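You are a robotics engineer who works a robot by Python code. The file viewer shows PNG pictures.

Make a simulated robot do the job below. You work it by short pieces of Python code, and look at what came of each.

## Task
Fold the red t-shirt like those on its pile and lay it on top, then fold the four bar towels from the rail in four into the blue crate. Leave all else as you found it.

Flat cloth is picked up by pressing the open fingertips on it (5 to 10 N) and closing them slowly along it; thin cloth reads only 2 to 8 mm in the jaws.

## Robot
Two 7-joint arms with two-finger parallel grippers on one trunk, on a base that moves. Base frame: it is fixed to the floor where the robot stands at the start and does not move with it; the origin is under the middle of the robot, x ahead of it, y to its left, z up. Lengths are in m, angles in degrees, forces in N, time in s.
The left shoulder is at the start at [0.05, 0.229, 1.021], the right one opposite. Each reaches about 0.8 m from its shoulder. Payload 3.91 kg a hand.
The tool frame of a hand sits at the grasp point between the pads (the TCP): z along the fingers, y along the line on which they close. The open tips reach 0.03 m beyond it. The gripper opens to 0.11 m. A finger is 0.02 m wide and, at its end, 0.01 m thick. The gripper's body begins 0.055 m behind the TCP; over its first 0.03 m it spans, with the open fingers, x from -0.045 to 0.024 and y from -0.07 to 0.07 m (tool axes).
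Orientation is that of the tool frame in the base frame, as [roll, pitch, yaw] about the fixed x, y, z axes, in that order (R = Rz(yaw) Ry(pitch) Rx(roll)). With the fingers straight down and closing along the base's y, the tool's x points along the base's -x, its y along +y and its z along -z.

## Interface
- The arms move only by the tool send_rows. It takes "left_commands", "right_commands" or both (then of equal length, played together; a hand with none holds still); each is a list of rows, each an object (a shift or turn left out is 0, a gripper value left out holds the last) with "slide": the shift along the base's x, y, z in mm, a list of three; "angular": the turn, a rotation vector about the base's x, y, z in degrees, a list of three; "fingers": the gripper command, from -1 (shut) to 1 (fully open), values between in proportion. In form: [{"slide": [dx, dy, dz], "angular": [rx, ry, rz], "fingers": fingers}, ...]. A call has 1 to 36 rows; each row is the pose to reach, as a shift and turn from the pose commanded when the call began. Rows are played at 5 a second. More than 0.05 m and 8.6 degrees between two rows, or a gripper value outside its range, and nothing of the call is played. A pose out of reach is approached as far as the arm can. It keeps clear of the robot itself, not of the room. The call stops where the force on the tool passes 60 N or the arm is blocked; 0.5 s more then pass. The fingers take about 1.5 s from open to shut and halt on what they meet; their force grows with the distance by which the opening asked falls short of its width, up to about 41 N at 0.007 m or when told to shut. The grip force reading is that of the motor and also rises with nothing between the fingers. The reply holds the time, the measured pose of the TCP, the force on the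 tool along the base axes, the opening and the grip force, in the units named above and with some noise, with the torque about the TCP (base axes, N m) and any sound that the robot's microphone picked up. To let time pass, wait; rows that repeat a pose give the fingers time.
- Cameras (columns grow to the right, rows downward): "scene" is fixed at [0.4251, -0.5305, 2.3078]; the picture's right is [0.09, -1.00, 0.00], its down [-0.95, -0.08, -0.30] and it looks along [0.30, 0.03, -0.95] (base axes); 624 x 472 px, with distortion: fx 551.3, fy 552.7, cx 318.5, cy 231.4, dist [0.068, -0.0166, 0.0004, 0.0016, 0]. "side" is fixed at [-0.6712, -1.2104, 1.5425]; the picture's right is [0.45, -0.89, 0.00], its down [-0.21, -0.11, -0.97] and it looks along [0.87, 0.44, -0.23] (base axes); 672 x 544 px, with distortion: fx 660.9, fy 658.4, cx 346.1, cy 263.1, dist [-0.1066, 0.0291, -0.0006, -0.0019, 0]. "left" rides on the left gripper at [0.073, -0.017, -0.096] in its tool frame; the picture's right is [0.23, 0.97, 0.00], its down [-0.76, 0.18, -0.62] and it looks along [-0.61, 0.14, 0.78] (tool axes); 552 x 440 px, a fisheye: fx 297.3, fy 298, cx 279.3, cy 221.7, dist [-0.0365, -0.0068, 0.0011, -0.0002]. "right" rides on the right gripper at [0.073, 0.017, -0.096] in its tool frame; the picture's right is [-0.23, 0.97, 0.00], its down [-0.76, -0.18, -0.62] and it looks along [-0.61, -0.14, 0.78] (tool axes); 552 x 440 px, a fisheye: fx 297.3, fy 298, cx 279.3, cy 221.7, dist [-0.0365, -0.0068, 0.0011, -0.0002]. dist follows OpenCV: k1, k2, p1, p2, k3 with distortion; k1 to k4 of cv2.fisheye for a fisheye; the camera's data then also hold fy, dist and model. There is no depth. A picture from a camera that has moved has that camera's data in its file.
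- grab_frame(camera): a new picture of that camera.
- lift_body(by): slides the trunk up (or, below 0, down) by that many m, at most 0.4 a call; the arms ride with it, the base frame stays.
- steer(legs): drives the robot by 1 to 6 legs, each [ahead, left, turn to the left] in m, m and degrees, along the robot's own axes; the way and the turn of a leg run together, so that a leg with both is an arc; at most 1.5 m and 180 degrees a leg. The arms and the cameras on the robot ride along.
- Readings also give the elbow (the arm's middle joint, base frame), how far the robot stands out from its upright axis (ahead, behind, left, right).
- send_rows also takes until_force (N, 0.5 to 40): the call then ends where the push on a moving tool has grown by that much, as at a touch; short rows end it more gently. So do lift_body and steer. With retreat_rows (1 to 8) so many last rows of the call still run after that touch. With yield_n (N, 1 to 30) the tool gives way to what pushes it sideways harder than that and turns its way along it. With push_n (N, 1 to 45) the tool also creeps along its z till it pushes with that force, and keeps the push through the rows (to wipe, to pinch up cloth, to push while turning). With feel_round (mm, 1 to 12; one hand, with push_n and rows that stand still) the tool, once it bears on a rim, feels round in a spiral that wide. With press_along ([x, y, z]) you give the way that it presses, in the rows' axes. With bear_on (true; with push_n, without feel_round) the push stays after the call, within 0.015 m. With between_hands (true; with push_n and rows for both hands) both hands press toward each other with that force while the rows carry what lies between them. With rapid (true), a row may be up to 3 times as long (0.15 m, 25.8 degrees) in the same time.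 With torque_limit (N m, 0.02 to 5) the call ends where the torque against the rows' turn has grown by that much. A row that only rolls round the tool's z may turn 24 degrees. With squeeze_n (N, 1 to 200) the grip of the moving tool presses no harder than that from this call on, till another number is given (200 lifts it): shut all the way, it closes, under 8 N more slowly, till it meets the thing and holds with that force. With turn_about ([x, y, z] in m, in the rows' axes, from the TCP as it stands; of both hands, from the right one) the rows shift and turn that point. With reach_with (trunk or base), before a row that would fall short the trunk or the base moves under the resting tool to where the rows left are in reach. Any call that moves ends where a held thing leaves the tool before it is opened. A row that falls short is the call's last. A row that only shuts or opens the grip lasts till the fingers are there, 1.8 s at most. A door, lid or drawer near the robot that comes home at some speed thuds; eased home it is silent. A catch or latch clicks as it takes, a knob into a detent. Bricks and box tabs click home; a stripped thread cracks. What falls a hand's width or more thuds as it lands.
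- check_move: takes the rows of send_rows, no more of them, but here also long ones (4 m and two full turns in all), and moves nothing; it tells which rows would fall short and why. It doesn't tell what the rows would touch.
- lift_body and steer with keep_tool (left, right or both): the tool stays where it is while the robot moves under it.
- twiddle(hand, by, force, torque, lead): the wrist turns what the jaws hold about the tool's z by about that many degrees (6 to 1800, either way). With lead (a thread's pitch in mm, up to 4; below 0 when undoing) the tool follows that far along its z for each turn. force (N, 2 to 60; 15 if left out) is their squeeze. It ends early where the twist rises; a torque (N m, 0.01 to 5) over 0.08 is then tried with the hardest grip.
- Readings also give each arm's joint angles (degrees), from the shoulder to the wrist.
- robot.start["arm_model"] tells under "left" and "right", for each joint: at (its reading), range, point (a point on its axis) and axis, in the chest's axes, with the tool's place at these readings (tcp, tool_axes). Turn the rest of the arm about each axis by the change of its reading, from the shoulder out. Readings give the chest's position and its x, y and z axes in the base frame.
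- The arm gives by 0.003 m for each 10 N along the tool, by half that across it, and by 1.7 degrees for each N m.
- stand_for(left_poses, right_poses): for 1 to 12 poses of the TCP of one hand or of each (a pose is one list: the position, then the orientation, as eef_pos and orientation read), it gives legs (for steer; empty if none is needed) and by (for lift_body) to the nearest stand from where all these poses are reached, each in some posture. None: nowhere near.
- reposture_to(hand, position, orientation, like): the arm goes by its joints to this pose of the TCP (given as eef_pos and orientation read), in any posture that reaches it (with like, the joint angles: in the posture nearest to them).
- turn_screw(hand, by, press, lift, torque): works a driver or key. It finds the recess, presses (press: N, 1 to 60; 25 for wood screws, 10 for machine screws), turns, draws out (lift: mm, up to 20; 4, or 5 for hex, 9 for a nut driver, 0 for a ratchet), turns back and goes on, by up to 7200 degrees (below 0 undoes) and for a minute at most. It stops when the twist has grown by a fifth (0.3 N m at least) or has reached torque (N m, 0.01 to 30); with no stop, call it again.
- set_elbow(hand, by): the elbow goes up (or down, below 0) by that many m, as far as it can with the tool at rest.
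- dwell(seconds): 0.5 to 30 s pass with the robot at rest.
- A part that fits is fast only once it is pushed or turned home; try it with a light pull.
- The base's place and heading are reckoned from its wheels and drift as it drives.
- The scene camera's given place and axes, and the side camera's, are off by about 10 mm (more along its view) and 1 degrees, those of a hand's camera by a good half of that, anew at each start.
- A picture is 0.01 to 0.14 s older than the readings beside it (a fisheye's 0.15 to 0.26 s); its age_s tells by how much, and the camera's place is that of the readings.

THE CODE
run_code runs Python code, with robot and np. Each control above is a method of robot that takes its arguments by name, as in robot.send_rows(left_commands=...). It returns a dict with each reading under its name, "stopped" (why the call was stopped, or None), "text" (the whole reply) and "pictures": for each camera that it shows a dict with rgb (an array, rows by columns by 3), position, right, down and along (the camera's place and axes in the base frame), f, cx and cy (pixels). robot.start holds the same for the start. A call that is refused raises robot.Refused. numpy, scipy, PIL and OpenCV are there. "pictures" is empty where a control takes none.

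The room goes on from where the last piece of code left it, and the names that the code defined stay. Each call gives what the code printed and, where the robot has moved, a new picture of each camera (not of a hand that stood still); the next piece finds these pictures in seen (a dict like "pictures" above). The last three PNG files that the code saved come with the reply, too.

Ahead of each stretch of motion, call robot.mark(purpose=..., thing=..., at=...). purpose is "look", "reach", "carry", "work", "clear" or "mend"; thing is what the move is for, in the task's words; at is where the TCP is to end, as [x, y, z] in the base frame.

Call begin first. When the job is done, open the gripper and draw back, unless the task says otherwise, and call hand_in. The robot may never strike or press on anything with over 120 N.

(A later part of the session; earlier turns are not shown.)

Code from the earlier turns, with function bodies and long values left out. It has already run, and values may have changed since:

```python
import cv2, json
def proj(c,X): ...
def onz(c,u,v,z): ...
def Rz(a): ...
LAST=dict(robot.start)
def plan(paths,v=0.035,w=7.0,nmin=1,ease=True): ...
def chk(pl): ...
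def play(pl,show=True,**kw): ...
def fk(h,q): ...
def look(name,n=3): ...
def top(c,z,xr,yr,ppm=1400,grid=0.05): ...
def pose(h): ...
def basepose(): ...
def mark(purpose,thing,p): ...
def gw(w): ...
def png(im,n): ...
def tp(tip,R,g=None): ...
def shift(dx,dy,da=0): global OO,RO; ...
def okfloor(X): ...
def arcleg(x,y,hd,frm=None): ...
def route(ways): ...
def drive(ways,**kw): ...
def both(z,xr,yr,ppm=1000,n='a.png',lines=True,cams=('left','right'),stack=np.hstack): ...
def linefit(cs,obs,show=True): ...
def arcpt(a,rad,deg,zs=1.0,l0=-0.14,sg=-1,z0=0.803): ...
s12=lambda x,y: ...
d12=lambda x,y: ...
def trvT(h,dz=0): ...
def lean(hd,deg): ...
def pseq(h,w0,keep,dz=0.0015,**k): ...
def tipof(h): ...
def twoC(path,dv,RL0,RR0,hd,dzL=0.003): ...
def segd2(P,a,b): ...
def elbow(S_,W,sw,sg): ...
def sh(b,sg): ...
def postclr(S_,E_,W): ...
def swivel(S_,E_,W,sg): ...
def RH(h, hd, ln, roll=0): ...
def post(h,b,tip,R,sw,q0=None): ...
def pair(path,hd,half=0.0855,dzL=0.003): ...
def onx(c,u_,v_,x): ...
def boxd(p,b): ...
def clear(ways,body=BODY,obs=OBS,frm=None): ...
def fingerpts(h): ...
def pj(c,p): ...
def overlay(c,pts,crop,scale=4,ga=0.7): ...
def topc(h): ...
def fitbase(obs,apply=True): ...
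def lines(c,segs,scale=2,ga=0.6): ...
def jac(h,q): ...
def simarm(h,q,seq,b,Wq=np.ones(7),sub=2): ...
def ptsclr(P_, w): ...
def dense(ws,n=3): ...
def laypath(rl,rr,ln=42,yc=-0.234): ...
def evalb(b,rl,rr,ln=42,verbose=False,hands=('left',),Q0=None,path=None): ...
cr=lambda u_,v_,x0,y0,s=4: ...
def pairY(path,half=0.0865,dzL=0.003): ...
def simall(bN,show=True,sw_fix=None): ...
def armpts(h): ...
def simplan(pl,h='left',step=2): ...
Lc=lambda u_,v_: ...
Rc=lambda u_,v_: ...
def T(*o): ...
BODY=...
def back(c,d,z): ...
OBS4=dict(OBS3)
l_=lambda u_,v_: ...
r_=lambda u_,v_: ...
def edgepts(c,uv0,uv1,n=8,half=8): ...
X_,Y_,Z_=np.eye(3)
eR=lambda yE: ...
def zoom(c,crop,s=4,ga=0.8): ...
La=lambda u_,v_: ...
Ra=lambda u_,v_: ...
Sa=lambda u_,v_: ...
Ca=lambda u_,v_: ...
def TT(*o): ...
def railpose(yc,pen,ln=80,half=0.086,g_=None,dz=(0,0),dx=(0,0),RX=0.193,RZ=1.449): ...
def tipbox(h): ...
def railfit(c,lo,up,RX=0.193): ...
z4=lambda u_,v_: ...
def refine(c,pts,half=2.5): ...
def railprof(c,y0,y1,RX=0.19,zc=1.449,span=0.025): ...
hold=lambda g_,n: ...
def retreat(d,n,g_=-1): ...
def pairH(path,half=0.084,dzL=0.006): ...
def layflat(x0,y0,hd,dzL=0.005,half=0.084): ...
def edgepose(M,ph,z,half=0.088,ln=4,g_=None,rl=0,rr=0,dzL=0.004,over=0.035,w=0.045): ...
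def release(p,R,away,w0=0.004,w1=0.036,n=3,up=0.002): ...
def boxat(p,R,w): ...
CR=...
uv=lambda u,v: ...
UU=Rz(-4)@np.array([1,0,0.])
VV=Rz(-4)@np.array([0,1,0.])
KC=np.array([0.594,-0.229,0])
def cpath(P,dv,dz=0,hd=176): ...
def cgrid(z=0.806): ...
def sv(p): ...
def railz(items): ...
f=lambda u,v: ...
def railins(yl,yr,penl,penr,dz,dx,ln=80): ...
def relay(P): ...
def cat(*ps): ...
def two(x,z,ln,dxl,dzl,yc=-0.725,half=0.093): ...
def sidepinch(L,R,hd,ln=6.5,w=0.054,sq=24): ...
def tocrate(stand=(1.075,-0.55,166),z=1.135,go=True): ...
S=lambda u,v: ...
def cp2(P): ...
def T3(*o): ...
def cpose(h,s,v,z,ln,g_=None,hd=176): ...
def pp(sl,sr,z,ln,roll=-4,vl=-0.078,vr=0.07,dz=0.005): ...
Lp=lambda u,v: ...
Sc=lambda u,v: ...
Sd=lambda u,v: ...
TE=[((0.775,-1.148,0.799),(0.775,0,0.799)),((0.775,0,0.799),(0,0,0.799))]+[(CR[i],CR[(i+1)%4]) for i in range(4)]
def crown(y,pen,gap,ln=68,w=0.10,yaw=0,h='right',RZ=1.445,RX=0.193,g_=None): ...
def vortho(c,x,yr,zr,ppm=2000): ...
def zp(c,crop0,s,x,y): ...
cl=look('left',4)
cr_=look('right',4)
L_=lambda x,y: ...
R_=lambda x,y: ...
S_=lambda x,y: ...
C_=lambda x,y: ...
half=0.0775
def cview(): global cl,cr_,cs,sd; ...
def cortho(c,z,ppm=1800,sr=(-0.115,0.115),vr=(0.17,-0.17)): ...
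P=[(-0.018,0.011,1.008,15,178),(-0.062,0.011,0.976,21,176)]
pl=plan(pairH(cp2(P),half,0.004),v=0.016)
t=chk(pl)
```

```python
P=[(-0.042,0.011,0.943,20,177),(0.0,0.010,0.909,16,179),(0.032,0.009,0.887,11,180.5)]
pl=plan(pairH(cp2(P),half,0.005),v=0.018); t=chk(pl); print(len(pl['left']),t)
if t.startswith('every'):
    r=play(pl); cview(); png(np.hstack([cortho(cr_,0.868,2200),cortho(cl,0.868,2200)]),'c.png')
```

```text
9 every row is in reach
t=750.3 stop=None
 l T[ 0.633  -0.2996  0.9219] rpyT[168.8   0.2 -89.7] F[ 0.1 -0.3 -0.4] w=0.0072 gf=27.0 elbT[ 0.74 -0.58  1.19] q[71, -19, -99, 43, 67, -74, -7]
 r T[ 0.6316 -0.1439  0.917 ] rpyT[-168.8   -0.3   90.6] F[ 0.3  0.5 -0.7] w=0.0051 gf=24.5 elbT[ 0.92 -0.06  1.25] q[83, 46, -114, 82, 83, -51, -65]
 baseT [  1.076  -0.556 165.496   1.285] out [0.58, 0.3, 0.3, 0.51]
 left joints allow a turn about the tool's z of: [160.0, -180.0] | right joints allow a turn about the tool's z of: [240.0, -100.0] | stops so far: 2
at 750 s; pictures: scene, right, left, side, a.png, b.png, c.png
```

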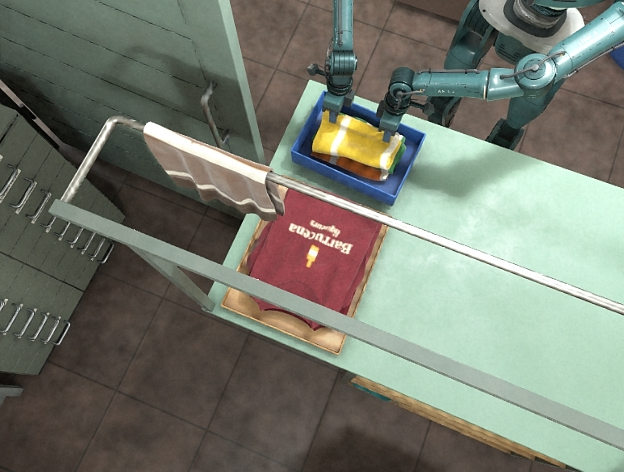

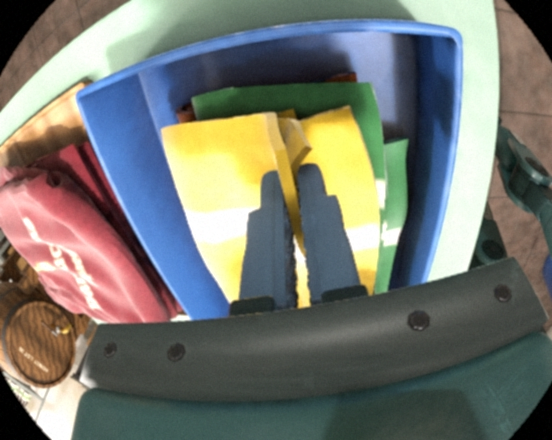

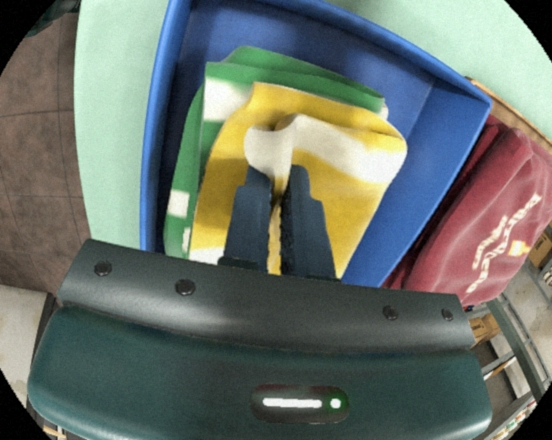

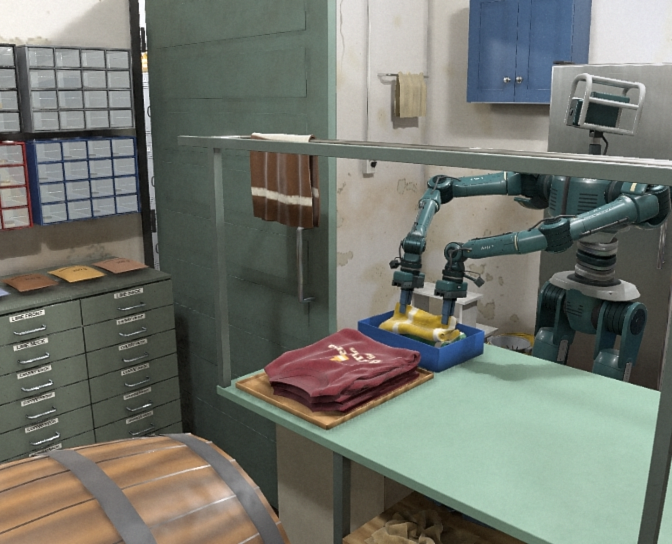

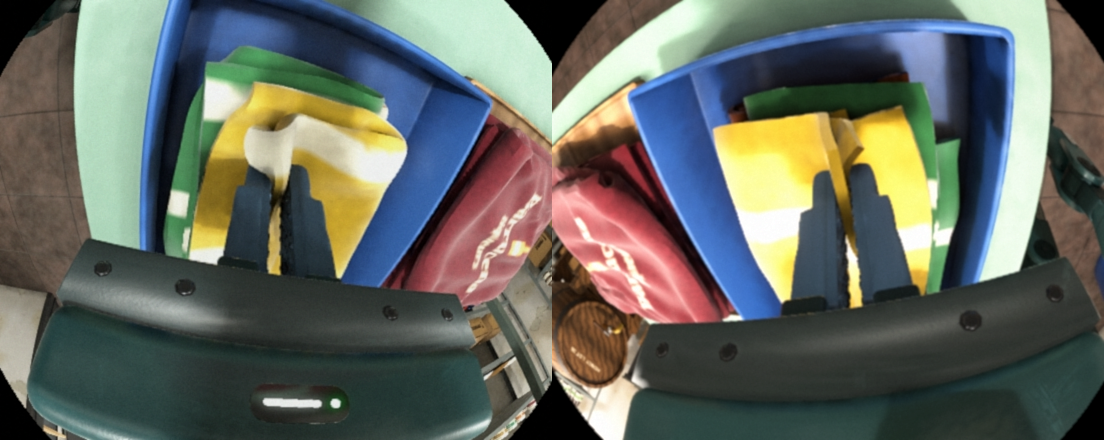

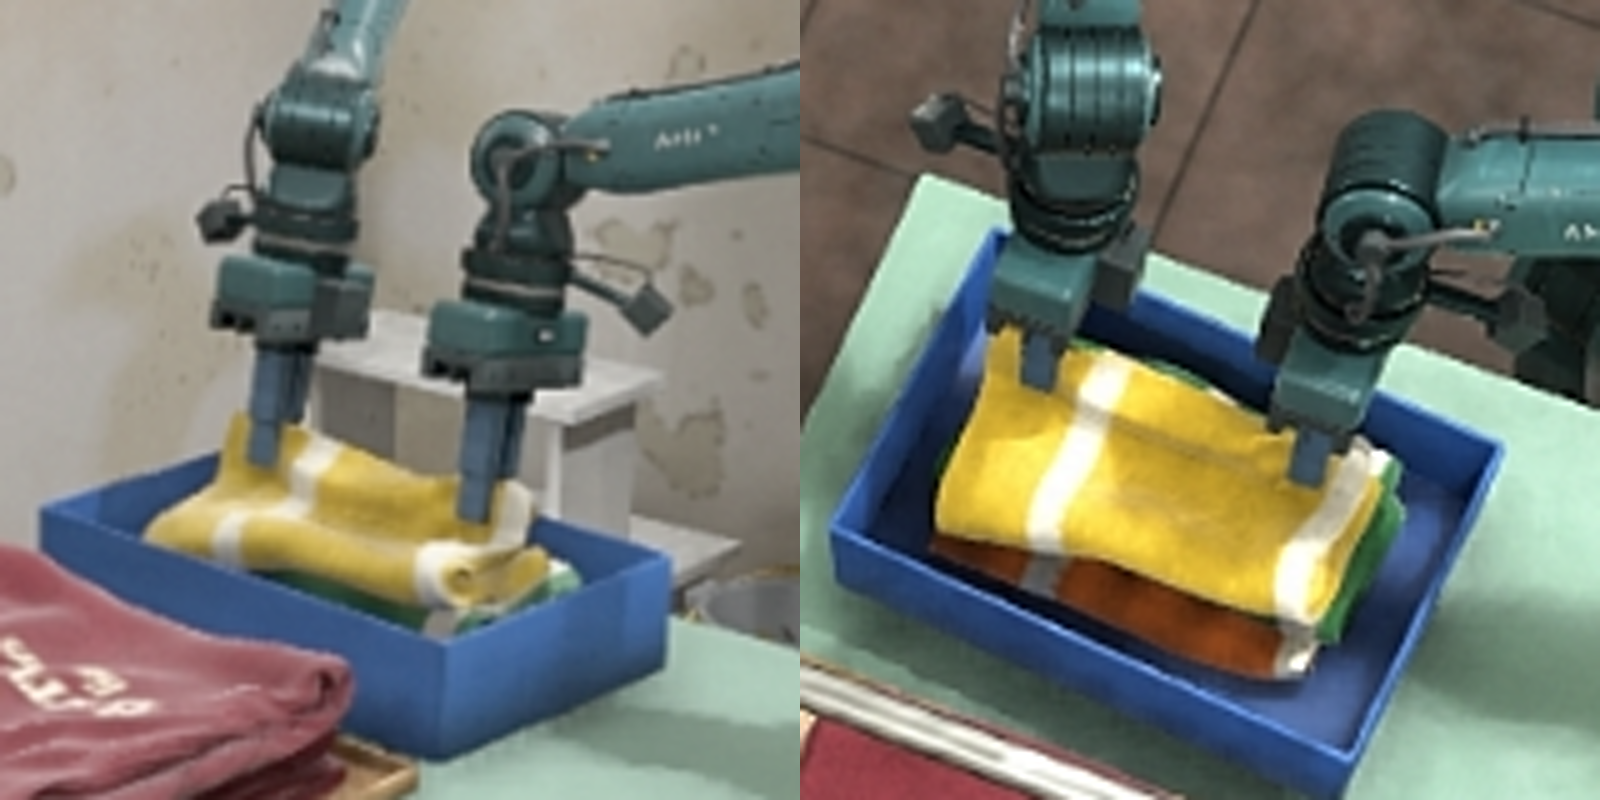

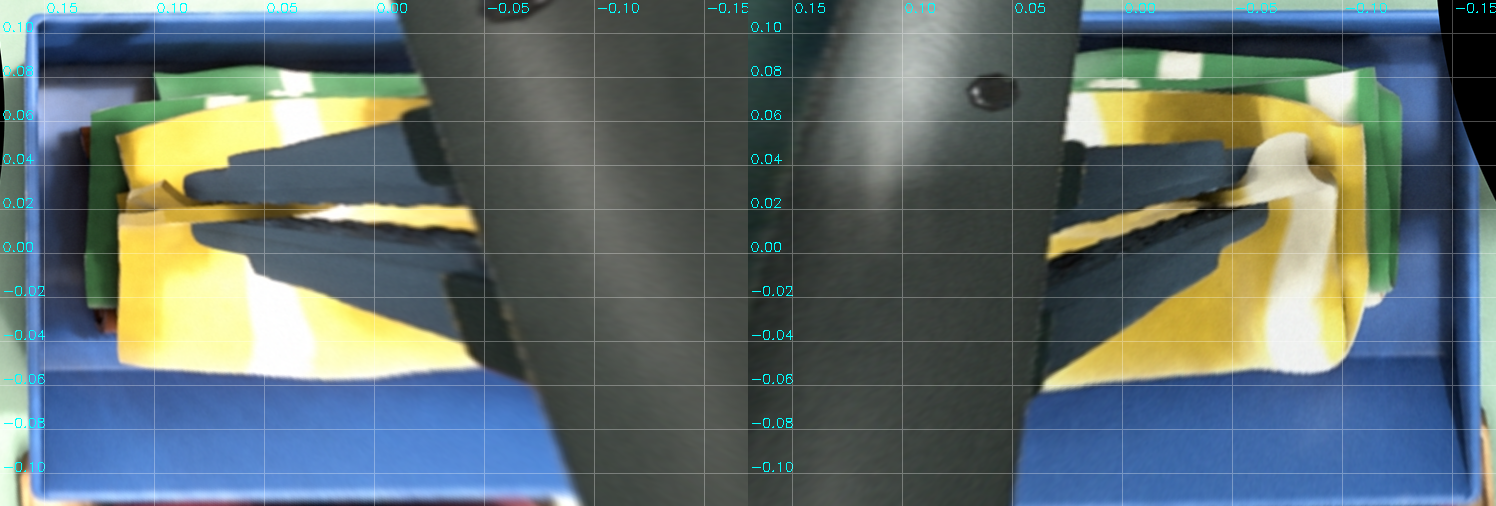

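```python
seq={}
for h,w0 in (('left',0.007),('right',0.005)):
    p,R=pose(h); p=p+UU*0.002-Z_*0.004
    rel=[(p,R,None)]+release(p,R,UU,w0=w0,w1=0.034,n=3,up=0.002)
    p1=rel[-1][0]; G=gw(0.034)
    seq[h]=rel+[(p1+UU*0.006+[0,0,0.004],R,G),(p1+UU*0.017+[0,0,0.009],R,G),(p1+UU*0.029+[0,0,0.02],R,G),(p1+UU*0.035+[0,0,0.045],R,G),(p1+UU*0.032+[0,0,0.075],R,G),(p1+UU*0.028+[0,0,0.09],R,G)]
t=chk(seq); print(t)
if t.startswith('every'):
    mark('clear','yellow bar towel',KC+UU*0.08+[0,0,1.0])
    r=play(seq,squeeze_n=200); cview(); png(np.hstack([cortho(cr_,0.872,2200),cortho(cl,0.872,2200)]),'c.png')
```

```text
every row is in reach
t=752.9 stop=None
 l T[ 0.6764 -0.3023  1.0118] rpyT[168.8   0.1 -89.5] F[ 0.1 -0.4 -0.5] w=0.0336 gf=0.0 elbT[ 0.71 -0.6   1.23] q[79, -14, -93, 65, 69, -86, 5]
 r T[ 0.676  -0.1465  1.0066] rpyT[-168.8   -0.1   90.5] F[ 0.8  0.2 -0.5] w=0.0339 gf=0.0 elbT[ 0.97 -0.03  1.29] q[96, 57, -114, 100, 84, -60, -60]
 baseT [  1.077  -0.556 165.496   1.285] out [0.54, 0.3, 0.3, 0.55]
 left joints allow a turn about the tool's z of: [180.0, -180.0] | right joints allow a turn about the tool's z of: [230.0, -110.0] | stops so far: 2
at 753 s; pictures: scene, right, left, side, a.png, b.png, c.png
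```

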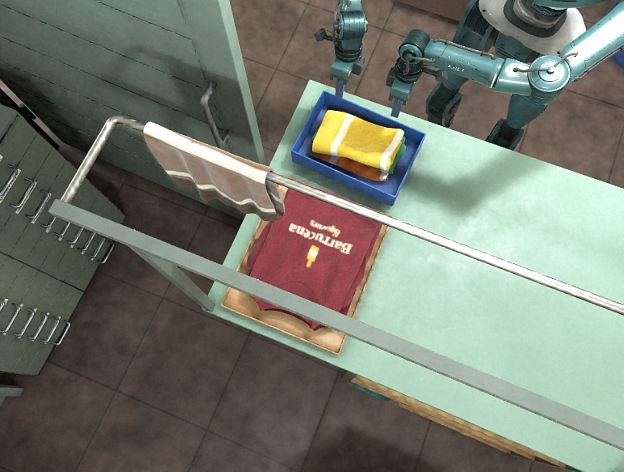

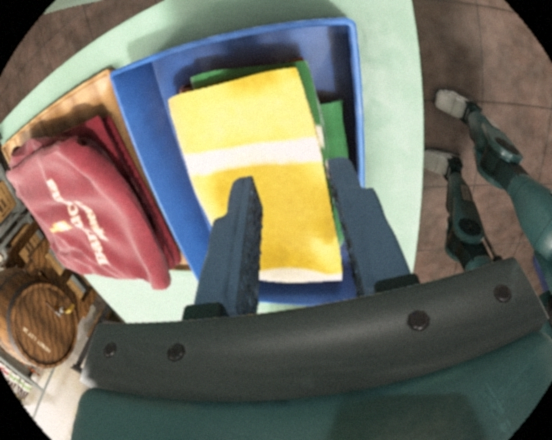

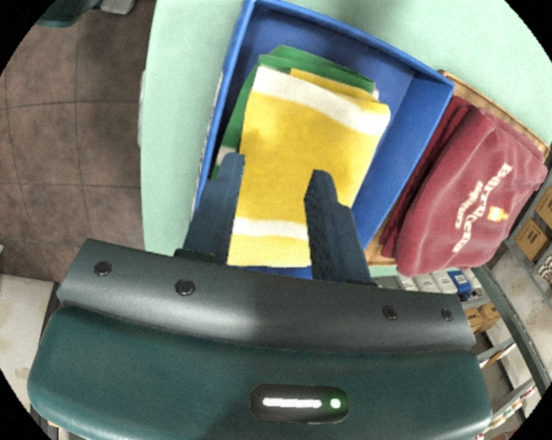

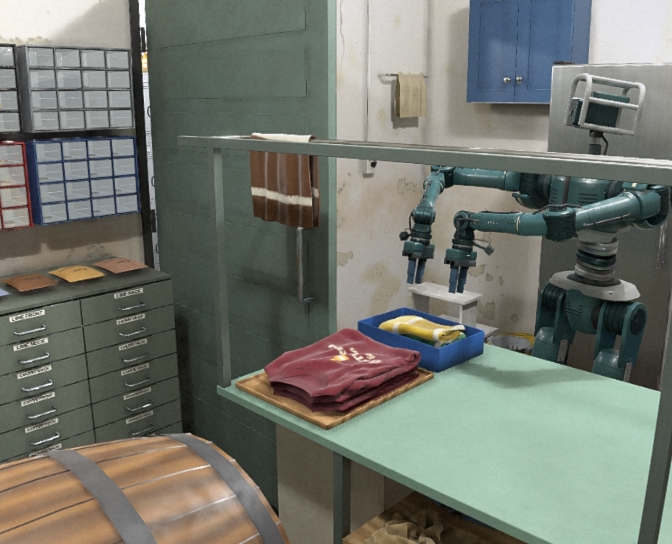

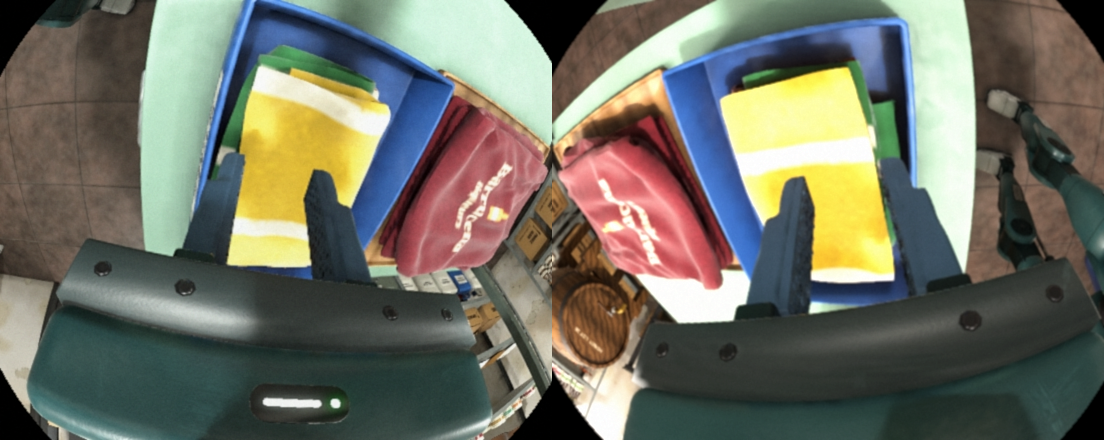

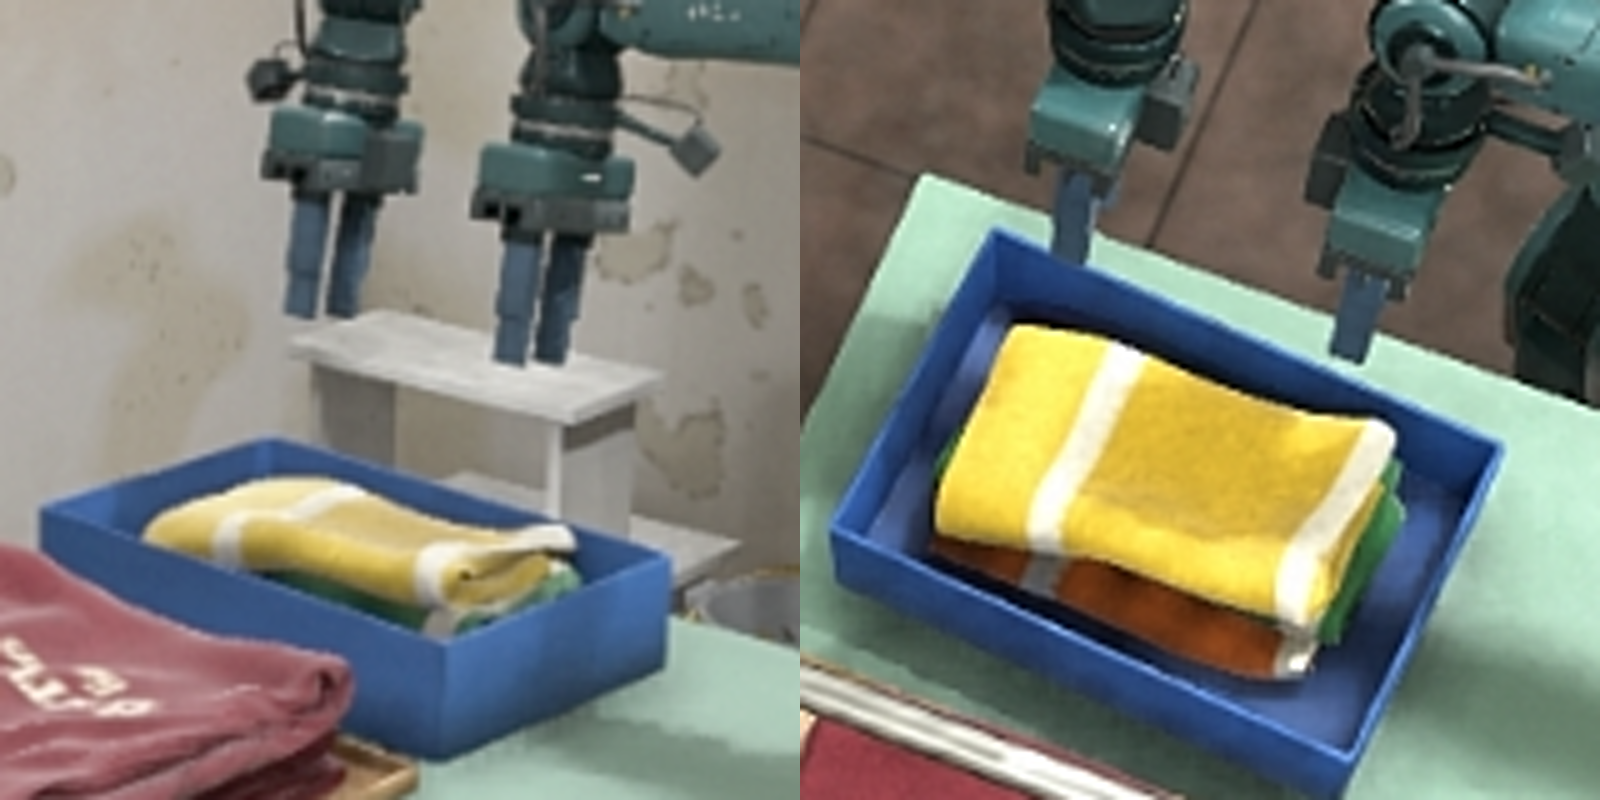

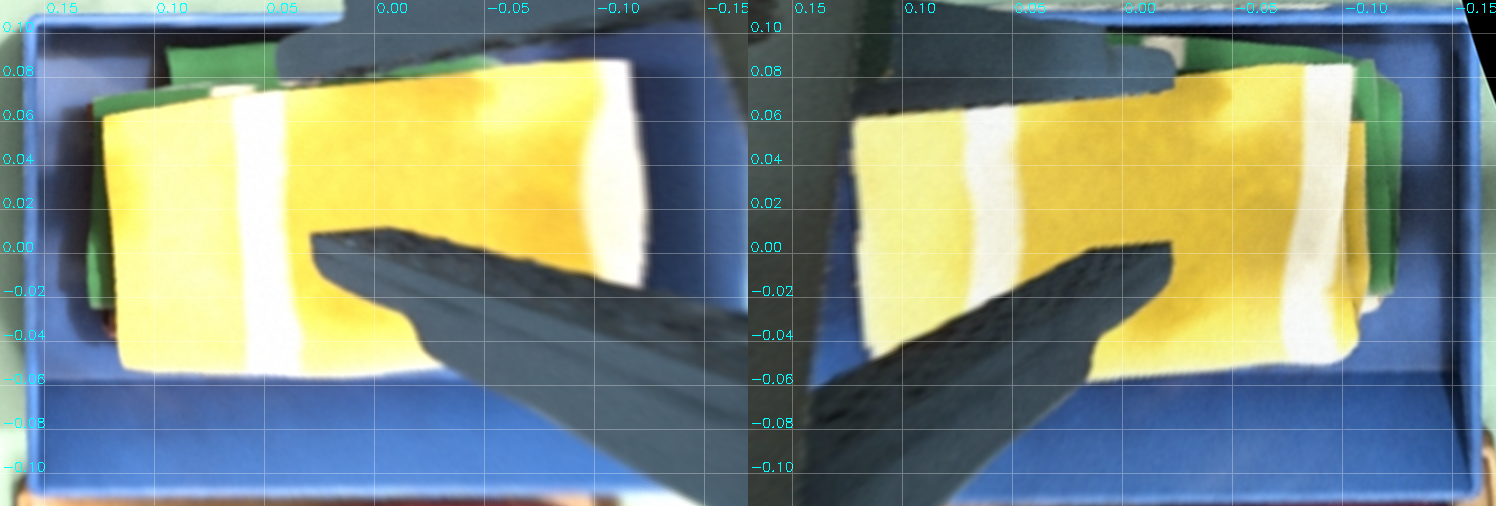

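```python
b=basepose()
o_=simarm('right',np.array(LAST['right_joint angles']),[(*pose('right'),None)],b); print(np.round(o_[0][1],3)); 
o_=simarm('left',np.array(LAST['left_joint angles']),[(*pose('left'),None)],b); print(np.round(o_[0][1],3)); print(b)
print(robot.start['arm_model']['right'])
```

```text
[[ 1.069 -0.384  1.285]
 [ 1.085 -0.322  1.285]
 [ 1.057 -0.233  1.29 ]
 [ 0.972 -0.033  1.295]
 [ 0.883 -0.057  1.262]
 [ 0.713 -0.147  1.193]
 [ 0.702 -0.147  1.139]]
[[ 0.987 -0.703  1.285]
 [ 0.971 -0.765  1.285]
 [ 0.891 -0.721  1.268]
 [ 0.713 -0.602  1.226]
 [ 0.7   -0.505  1.215]
 [ 0.713 -0.302  1.198]
 [ 0.703 -0.302  1.144]]
(np.float64(1.0765012606374482), np.float64(-0.5560573431544376), np.float64(165.49621583325407), np.float64(1.2854999999999994))
{'at': [129.06, 58.81, -113.34, 88.99, -70.82, 100.84, -152.33], 'range': [[-66.0, 170.0], [-23.0, 147.0], [-147.0, 147.0], [2.0, 144.0], [-164.0, 164.0], [-115.0, 115.0], [-172.0, 172.0]], 'point': [[0.05, -0.1646, 0.0], [0.05, -0.229, 0.0], [0.0874, -0.3086, 0.0303], [0.1918, -0.4847, 0.1049], [0.2828, -0.4578, 0.1299], [0.4595, -0.3639, 0.1693], [0.4598, -0.3638, 0.1143]], 'axis': [[0.0, -1.0, 0.0], [0.6302, 0.0, -0.7764], [0.4021, -0.8555, 0.3263], [-0.3154, 0.2052, 0.9265], [0.8665, 0.4603, 0.1931], [-0.469, 0.8832, -0.0007], [0.0049, 0.0018, -1.0]], 'slides': [False, False, False, False, False, False, False], 'tcp': [0.4604, -0.3635, -0.0207], 'tool_axes': [[-1.0, -0.0053, -0.0049], [-0.0053, 1.0, 0.0018], [0.0049, 0.0018, -1.0]]}
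at 753 s; pictures: none, as the robot has not moved
```

```python
for q4 in (2,10,15,20,30,40,50):
    P_=fk('right',np.array([111,0,-91,q4,58,-54,-40.]))[2]; print(q4,round(np.linalg.norm(P_[5]-P_[1]),4),end='; ')
print()
def dist(h,w,st):
    sh=np.array([st[0],st[1],1.285])+Rz(st[2])@np.array([0.05,0.229 if h=='left' else -0.229,0]); return round(float(np.linalg.norm(w[0]-0.19*w[1][:,2]-sh)),3)
for st in [(0.957,-0.71,177),(0.957,-0.68,186),(0.957,-0.68,190),(0.957,-0.68,194),(0.957,-0.68,200)]:
    for yaw in (-6,-12):
        print(st,yaw,'start',[dist('right',crown(y_,0.028,0,74,yaw=yaw,RZ=1.442),st) for y_ in (-0.10,-0.13)],'end',[dist('right',crown(y_,0.018,0,74,yaw=yaw,RZ=1.442),st) for y_ in (-0.68,-0.73)],
          'grasp',[(dist('left',railpose(yc,0.015,half=0.083)['left'],st),dist('right',railpose(yc,0.015,half=0.083)['right'],st)) for yc in (-0.63,-0.68)])
print(crown(-0.1,0.028,0,74,yaw=-10)[1][:,2])
clear([(0.957,-0.68,190)],BODY[:1],OBS4); clear([(0.957,-0.69,190)],BODY[:1],OBS4)
```

```text
2 0.6106; 10 0.6112; 15 0.61; 20 0.6077; 30 0.5996; 40 0.5869; 50 0.5698; 
(0.957, -0.71, 177) -6 start [0.665, 0.649] end [0.594, 0.615] grasp [(0.583, 0.565), (0.566, 0.573)]
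(0.957, -0.71, 177) -12 start [0.656, 0.641] end [0.605, 0.627] grasp [(0.583, 0.565), (0.566, 0.573)]
(0.957, -0.68, 186) -6 start [0.625, 0.609] end [0.572, 0.595] grasp [(0.606, 0.535), (0.592, 0.546)]
(0.957, -0.68, 186) -12 start [0.616, 0.601] end [0.584, 0.608] grasp [(0.606, 0.535), (0.592, 0.546)]
(0.957, -0.68, 190) -6 start [0.616, 0.599] end [0.557, 0.58] grasp [(0.621, 0.52), (0.607, 0.531)]
(0.957, -0.68, 190) -12 start [0.607, 0.592] end [0.568, 0.593] grasp [(0.621, 0.52), (0.607, 0.531)]
(0.957, -0.68, 194) -6 start [0.608, 0.591] end [0.541, 0.564] grasp [(0.636, 0.506), (0.622, 0.516)]
(0.957, -0.68, 194) -12 start [0.599, 0.583] end [0.553, 0.577] grasp [(0.636, 0.506), (0.622, 0.516)]
(0.957, -0.68, 200) -6 start [0.599, 0.581] end [0.518, 0.541] grasp [(0.657, 0.485), (0.644, 0.494)]
(0.957, -0.68, 200) -12 start [0.589, 0.572] end [0.529, 0.554] grasp [(0.657, 0.485), (0.644, 0.494)]
[-0.9467  0.1736 -0.2714]
(0.957, -0.68, 190) [ 0.12  0.13 24.5 ] {'legF': (0.166, 0), 'ped': (0.007, 0), 'handle': (0.075, 0)}
(0.957, -0.69, 190) [ 0.12  0.14 24.5 ] {'legF': (0.157, 0), 'ped': (0.01, 0), 'handle': (0.076, 0)}
at 753 s; pictures: none, as the robot has not moved
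```

```python
for ways in ([(0.957,-0.71,199)],[(0.962,-0.715,199)],[(1.03,-0.635,178),(0.957,-0.71,199)]): clear(ways,BODY[:1],OBS4)
for st in [(0.957,-0.71,199),(0.962,-0.715,200)]:
    print([dist('right',crown(y_,0.028,0,74,yaw=-12,RZ=1.445),st) for y_ in (-0.11,-0.125,-0.14,-0.765)])
sd=look('side',5); cs=look('scene')
png(np.hstack([vortho(sd,0.178,(0.1,-0.25),(1.17,1.48),2000),top(cs,1.46,(0.05,0.36),(0.1,-0.25),2000)[:620]]),'c.png')
```

```text
(0.957, -0.71, 199) [ 0.13  0.15 33.5 ] {'legF': (0.139, 0), 'ped': (0.011, 0), 'handle': (0.076, 0)}
(0.962, -0.715, 199) [ 0.12  0.16 33.5 ] {'legF': (0.136, 0), 'ped': (0.014, 0), 'handle': (0.077, 0)}
(1.03, -0.635, 178) [ 0.03  0.08 12.5 ] {'ped': (0.029, 0), 'handle': (0.079, 0)}
(0.957, -0.71, 199) [ 0.08  0.06 21.  ] {'legF': (0.139, 0), 'ped': (0.033, 0), 'handle': (0.111, 0)}
[0.603, 0.594, 0.586, 0.567]
[0.609, 0.6, 0.591, 0.564]
Traceback (most recent call last):
  File "code256", line 5, in <module>
    png(np.hstack([vortho(sd,0.178,(0.1,-0.25),(1.17,1.48),2000),top(cs,1.46,(0.05,0.36),(0.1,-0.25),2000)[:620]]),'c.png')
        ~~~~~~~~~^^^^^^^^^^^^^^^^^^^^^^^^^^^^^^^^^^^^^^^^^^^^^^^^^^^^^^^^^^^^^^^^^^^^^^^^^^^^^^^^^^^^^^^^^^^^^^^^^
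ValueError: all the input array dimensions except for the concatenation axis must match exactly, but along dimension 0, the array at index 0 has size 621 and the array at index 1 has size 620
at 753 s; pictures: none, as the robot has not moved
```

```python
mark('reach','brown bar towel',[0.21,-0.125,1.42])
r=drive([(1.03,-0.635,178),(0.957,-0.71,200)])
cl=look('left');cr_=look('right');cs=look('scene'); sd=look('side',5)
png(np.hstack([lines(cl,TE,1.6),lines(cr_,TE,1.6)]),'a.png')
png(np.hstack([vortho(sd,0.178,(0.1,-0.25),(1.17,1.48),2000)[:600],top(cs,1.46,(0.05,0.36),(0.1,-0.25),2000)[:600]]),'c.png')
```

```text
[[0.035, 0.085, 12.504], [0.084, 0.063, 22.0]]
t=758.8 stop=stopped in leg 2: the robot was blocked (the scanner: something stands in the base's way); the commanded pose is now the measured one
 l T[ 0.5046 -0.6436  1.0115] rpyT[168.8   0.1 -61.5] F[ 0.2 -0.1 -0.6] w=0.0336 gf=0.0 elbT[ 0.68 -0.89  1.23] q[79, -14, -93, 64, 69, -86, 5]
 r T[ 0.4313 -0.5063  1.0062] rpyT[-168.8   -0.1  118.4] F[ 0.6  0.4 -0.5] w=0.0339 gf=0.1 elbT[ 0.64 -0.27  1.3 ] q[96, 57, -114, 100, 84, -60, -60]
 baseT [   0.977   -0.681 -166.602    1.285] out [0.54, 0.3, 0.3, 0.55]
 stops so far: 3 | stopped in leg 2: the robot was blocked (the scanner: something stands in the base's way); the commanded pose is now the measured one
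at 759 s; pictures: scene, right, left, side, a.png, c.png
```

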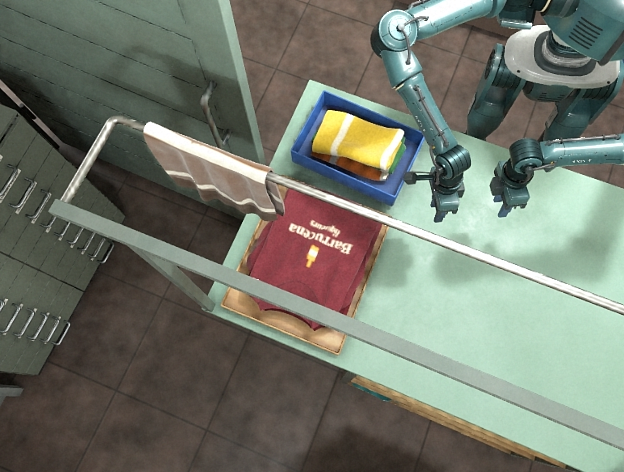

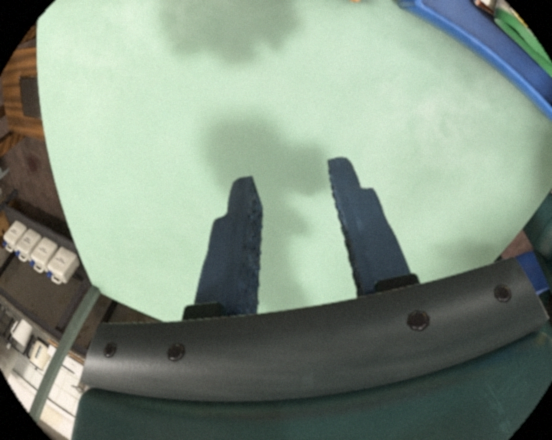

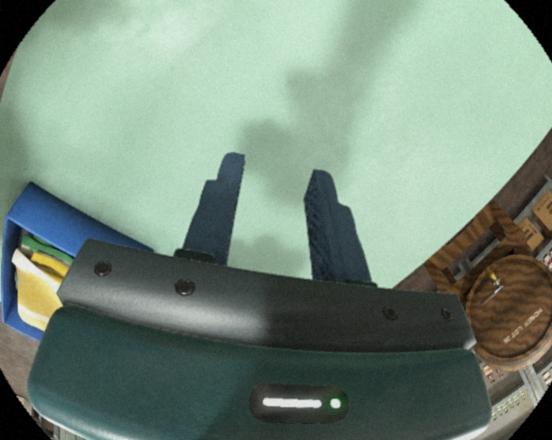

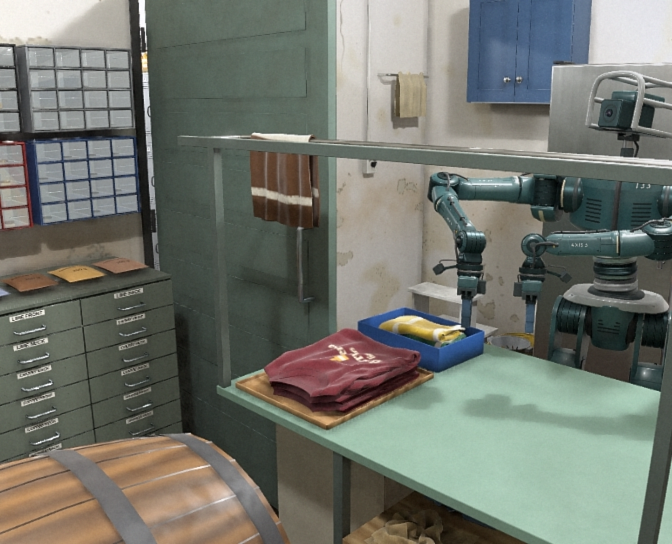

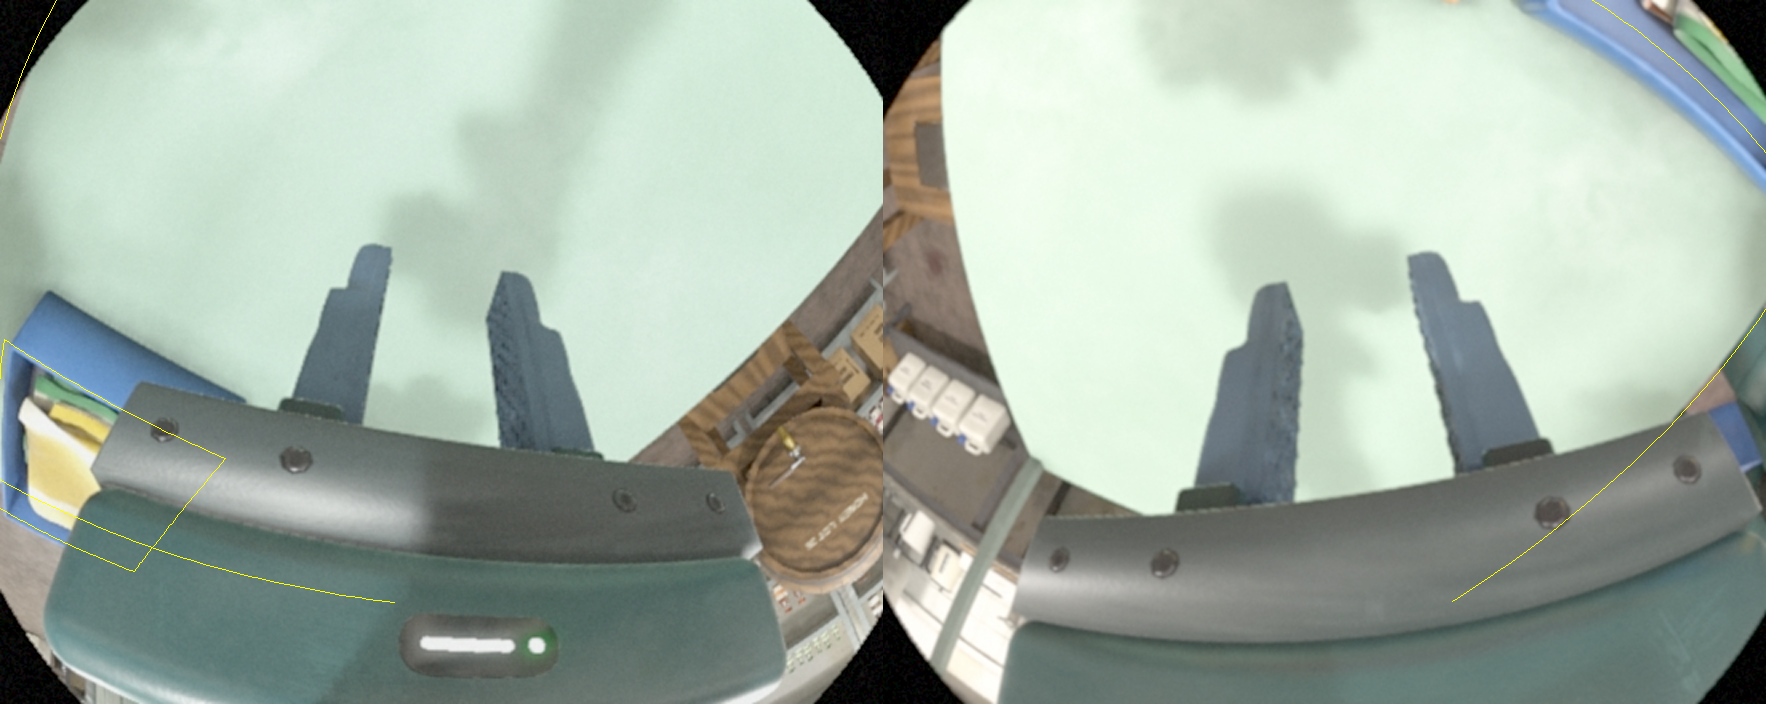

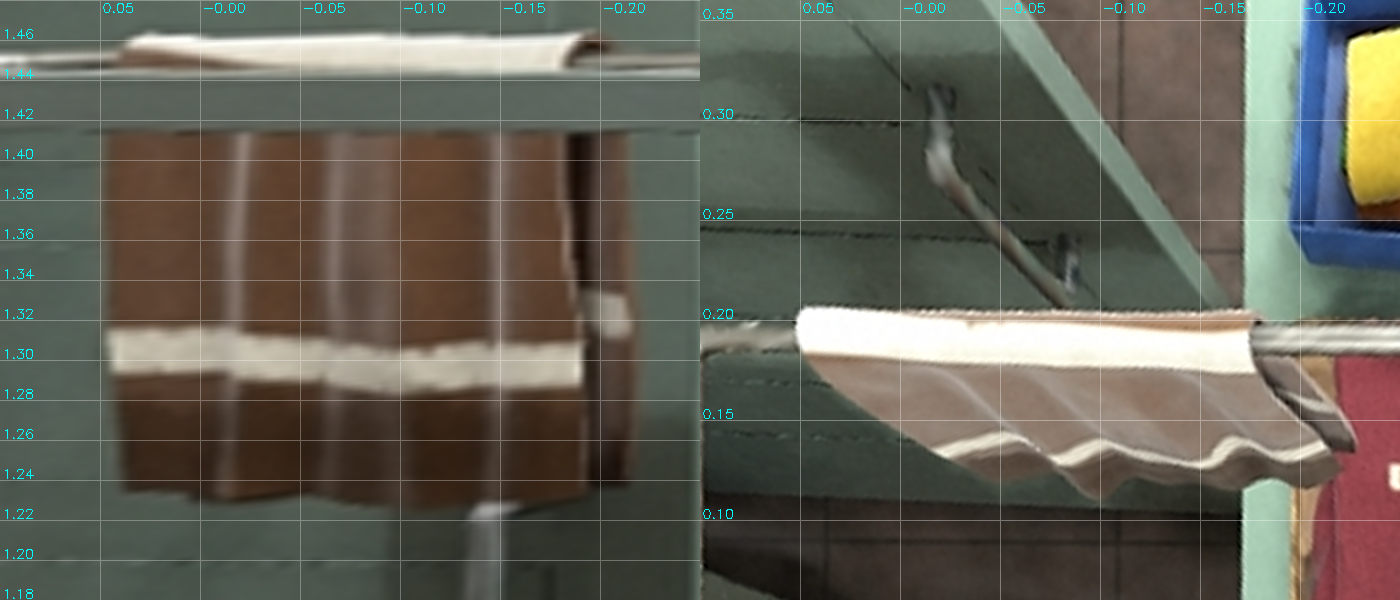

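```python
from scipy.optimize import least_squares
def A_(x,y): return (cl,(x+.5)/1.6-.5,(y+.5)/1.6-.5)
def B_(x,y): return (cr_,(x-883+.5)/1.6-.5,(y+.5)/1.6-.5)
obs=[('x',0.0,0.799,A_(*p_)) for p_ in [(635,455),(700,401),(780,322),(860,234)]]+[('x',0.0,0.799,B_(*p_)) for p_ in [(942,60),(948,170),(970,300),(1010,410)]]
obs+=[('x',0.775,0.799,B_(*p_)) for p_ in [(1690,405),(1740,340)]]+[('x',0.775,0.799,A_(10,122))]+[('y',-1.148,0.799,B_(*p_)) for p_ in [(1070,482),(1130,509)]]
for k_,val,z_,o_ in obs: print(k_,val,onz(*o_,z_).round(4))
for p_ in [(1560,22),(1660,95),(1755,188)]: print('rim',sv(onz(*B_(*p_),0.871)))
print('rim corner L',onz(*A_(12,347),0.871).round(4),'base corner',onz(*A_(50,293),0.799).round(4),CR[1])
png(np.hstack([zoom(cl,(0,60,200,360),3),zoom(cr_,(352,0,552,300),3)]),'d.png')
```

```text
x 0.0 [-0.0201 -0.534   0.799 ]
x 0.0 [-0.0162 -0.654   0.799 ]
x 0.0 [-0.0048 -0.8104  0.799 ]
x 0.0 [-0.0051 -0.9989  0.799 ]
x 0.0 [-0.001  -0.4954  0.799 ]
x 0.0 [ 0.0022 -0.6182  0.799 ]
x 0.0 [-0.0032 -0.7955  0.799 ]
x 0.0 [ 0.0069 -1.0071  0.799 ]
x 0.775 [ 0.7766 -0.6123  0.799 ]
x 0.775 [ 0.7714 -0.5267  0.799 ]
x 0.775 [ 0.7682 -0.5192  0.799 ]
y -1.148 [ 0.0914 -1.1604  0.799 ]
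y -1.148 [ 0.2113 -1.1597  0.799 ]
rim [-0.1057 -0.1819  0.871 ]
rim [-0.0459 -0.1835  0.871 ]
rim [ 0.0379 -0.1845  0.871 ]
rim corner L [ 0.68   -0.3945  0.871 ] base corner [ 0.6772 -0.3946  0.799 ] [ 0.689 -0.398  0.871]
at 759 s; pictures: d.png
```

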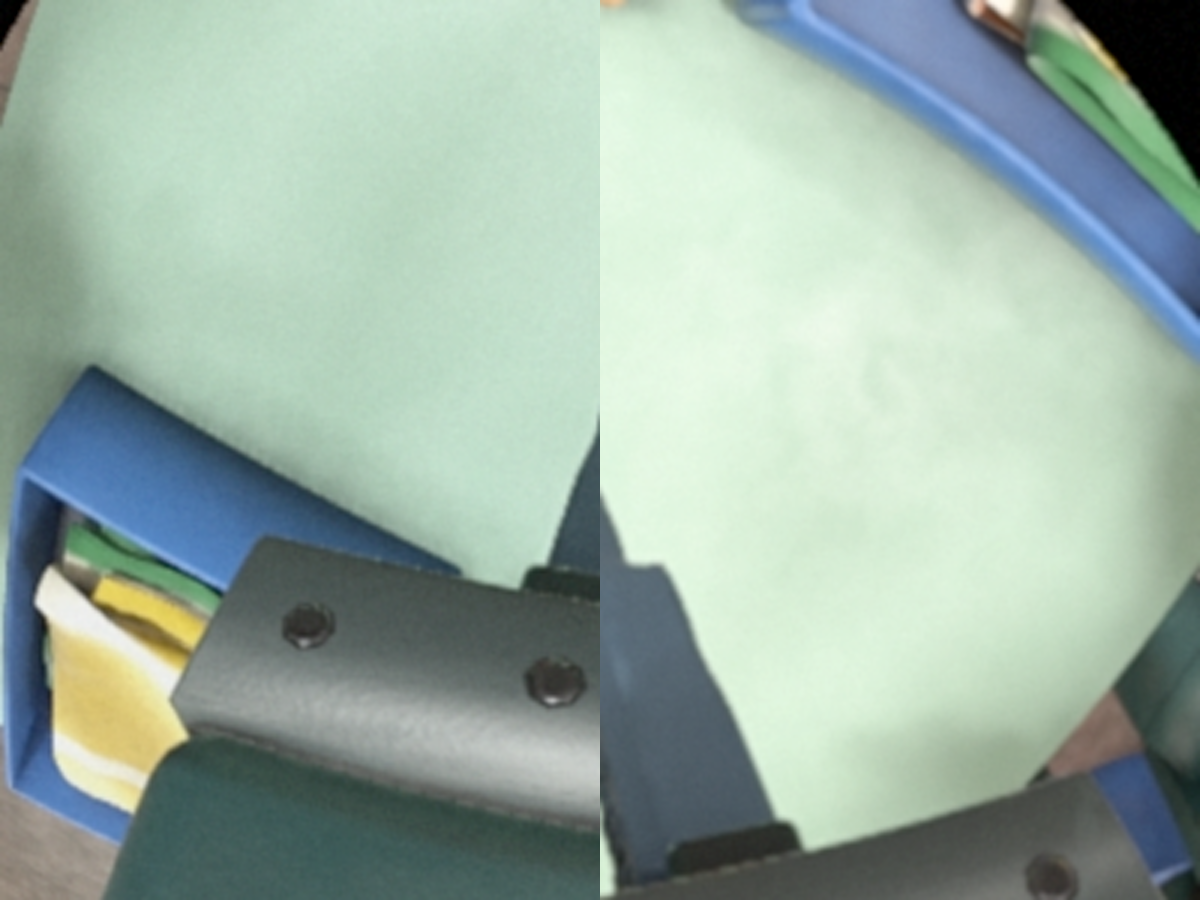

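```python
shift(0.002,0.0,-1.0)
b=basepose(); print(np.round(b,3))
def carry(w,frm,to):
    Rr=Rz(to[2]-frm[2]); return (np.array([to[0],to[1],0])+Rr@(w[0]-[frm[0],frm[1],0]),Rr@w[1],w[2])
SB=(0.96,-0.71,179)
wl=carry(railpose(-0.66,-0.07,half=0.083,g_=gw(0.04),dz=(0.003,0))['left'],SB,b)
print(wl[0]+0.03*wl[1][:,2])
for yaw in (-10,-14,-18):
    print(yaw,[dist('right',crown(y_,0.028,0,74,yaw=yaw,RZ=1.445),b) for y_ in (-0.12,-0.135,-0.15,-0.70,-0.72)])
pre=crown(-0.145,-0.055,0.012,74,yaw=-13,RZ=1.447,g_=gw(0.10))
paths={'right':[tp((0.43,-0.42,1.11),RH('right',195,35),gw(0.06)),tp((0.37,-0.25,1.33),RH('right',175,63),gw(0.10)),pre],
       'left':[tp((0.48,-0.70,1.10),RH('left',202,33),gw(0.04)),tp((0.40,-0.82,1.34),RH('left',195,68),gw(0.04)),wl]}
pl=plan(paths,v=0.04,w=7.5); t=chk(pl); print(len(pl['left']),t); simplan(pl,'right',3); simplan(pl,'left',4)
```

```text
[   0.979   -0.681 -167.602    1.285]
[ 0.3078 -0.8745  1.4642]
-10 [0.613, 0.605, 0.598, 0.589, 0.599]
-14 [0.608, 0.601, 0.594, 0.597, 0.607]
-18 [0.605, 0.598, 0.591, 0.606, 0.616]
17 every row is in reach
r 0 [  97.   61. -114.  104.   81.  -60.  -58.] [ 0.662 -0.248  1.299] [ 0.48 -0.47  1.21] 104 
r 3 [ 107.   81. -110.  118.   72.  -60.  -52.] [ 0.75  -0.186  1.299] [ 0.54 -0.4   1.28] 94 
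r 6 [ 115.   92. -103.  120.   70.  -64.  -54.] [ 0.806 -0.166  1.285] [ 0.57 -0.34  1.34] 83 
r 9 [121.  94. -96. 112.  68. -65. -58.] [ 0.816 -0.164  1.282] [ 0.57 -0.29  1.4 ] 73 
r 12 [124.  89. -93.  97.  64. -61. -62.] [ 0.794 -0.17   1.299] [ 0.55 -0.25  1.45] 69 
r 15 [123.  74. -93.  69.  63. -50. -71.] [ 0.732 -0.201  1.342] [ 0.47 -0.21  1.49] 70 
r 16 [123.  71. -93.  63.  64. -48. -73.] [ 0.72  -0.21   1.349] [ 0.46 -0.21  1.5 ] 71 
l 0 [ 80. -13. -93.  68.  68. -87.   7.] [ 0.674 -0.893  1.234] [ 0.55 -0.62  1.21] 85 [1.215 1.028 1.021 0.747 0.737 0.832]
l 4 [ 94.  -2. -93.  89.  60. -93.  11.] [ 0.672 -0.95   1.308] [ 0.59 -0.66  1.29] 95 [1.215 1.073 1.066 0.806 0.776 0.879]
l 8 [107.  10. -91.  99.  52. -92.   3.] [ 0.698 -1.011  1.376] [ 0.61 -0.72  1.38] 102 [1.215 1.138 1.131 0.863 0.817 0.925]
l 12 [115.  17. -91.  93.  44. -81.  -9.] [ 0.727 -1.045  1.412] [ 0.58 -0.78  1.45] 103 [1.215 1.183 1.176 0.895 0.845 0.953]
l 16 [117.  14. -90.  72.  41. -66. -20.] [ 0.725 -1.028  1.423] [ 0.52 -0.82  1.5 ] 100 [1.215 1.167 1.16  0.893 0.852 0.955]
at 759 s; pictures: scene, side
```

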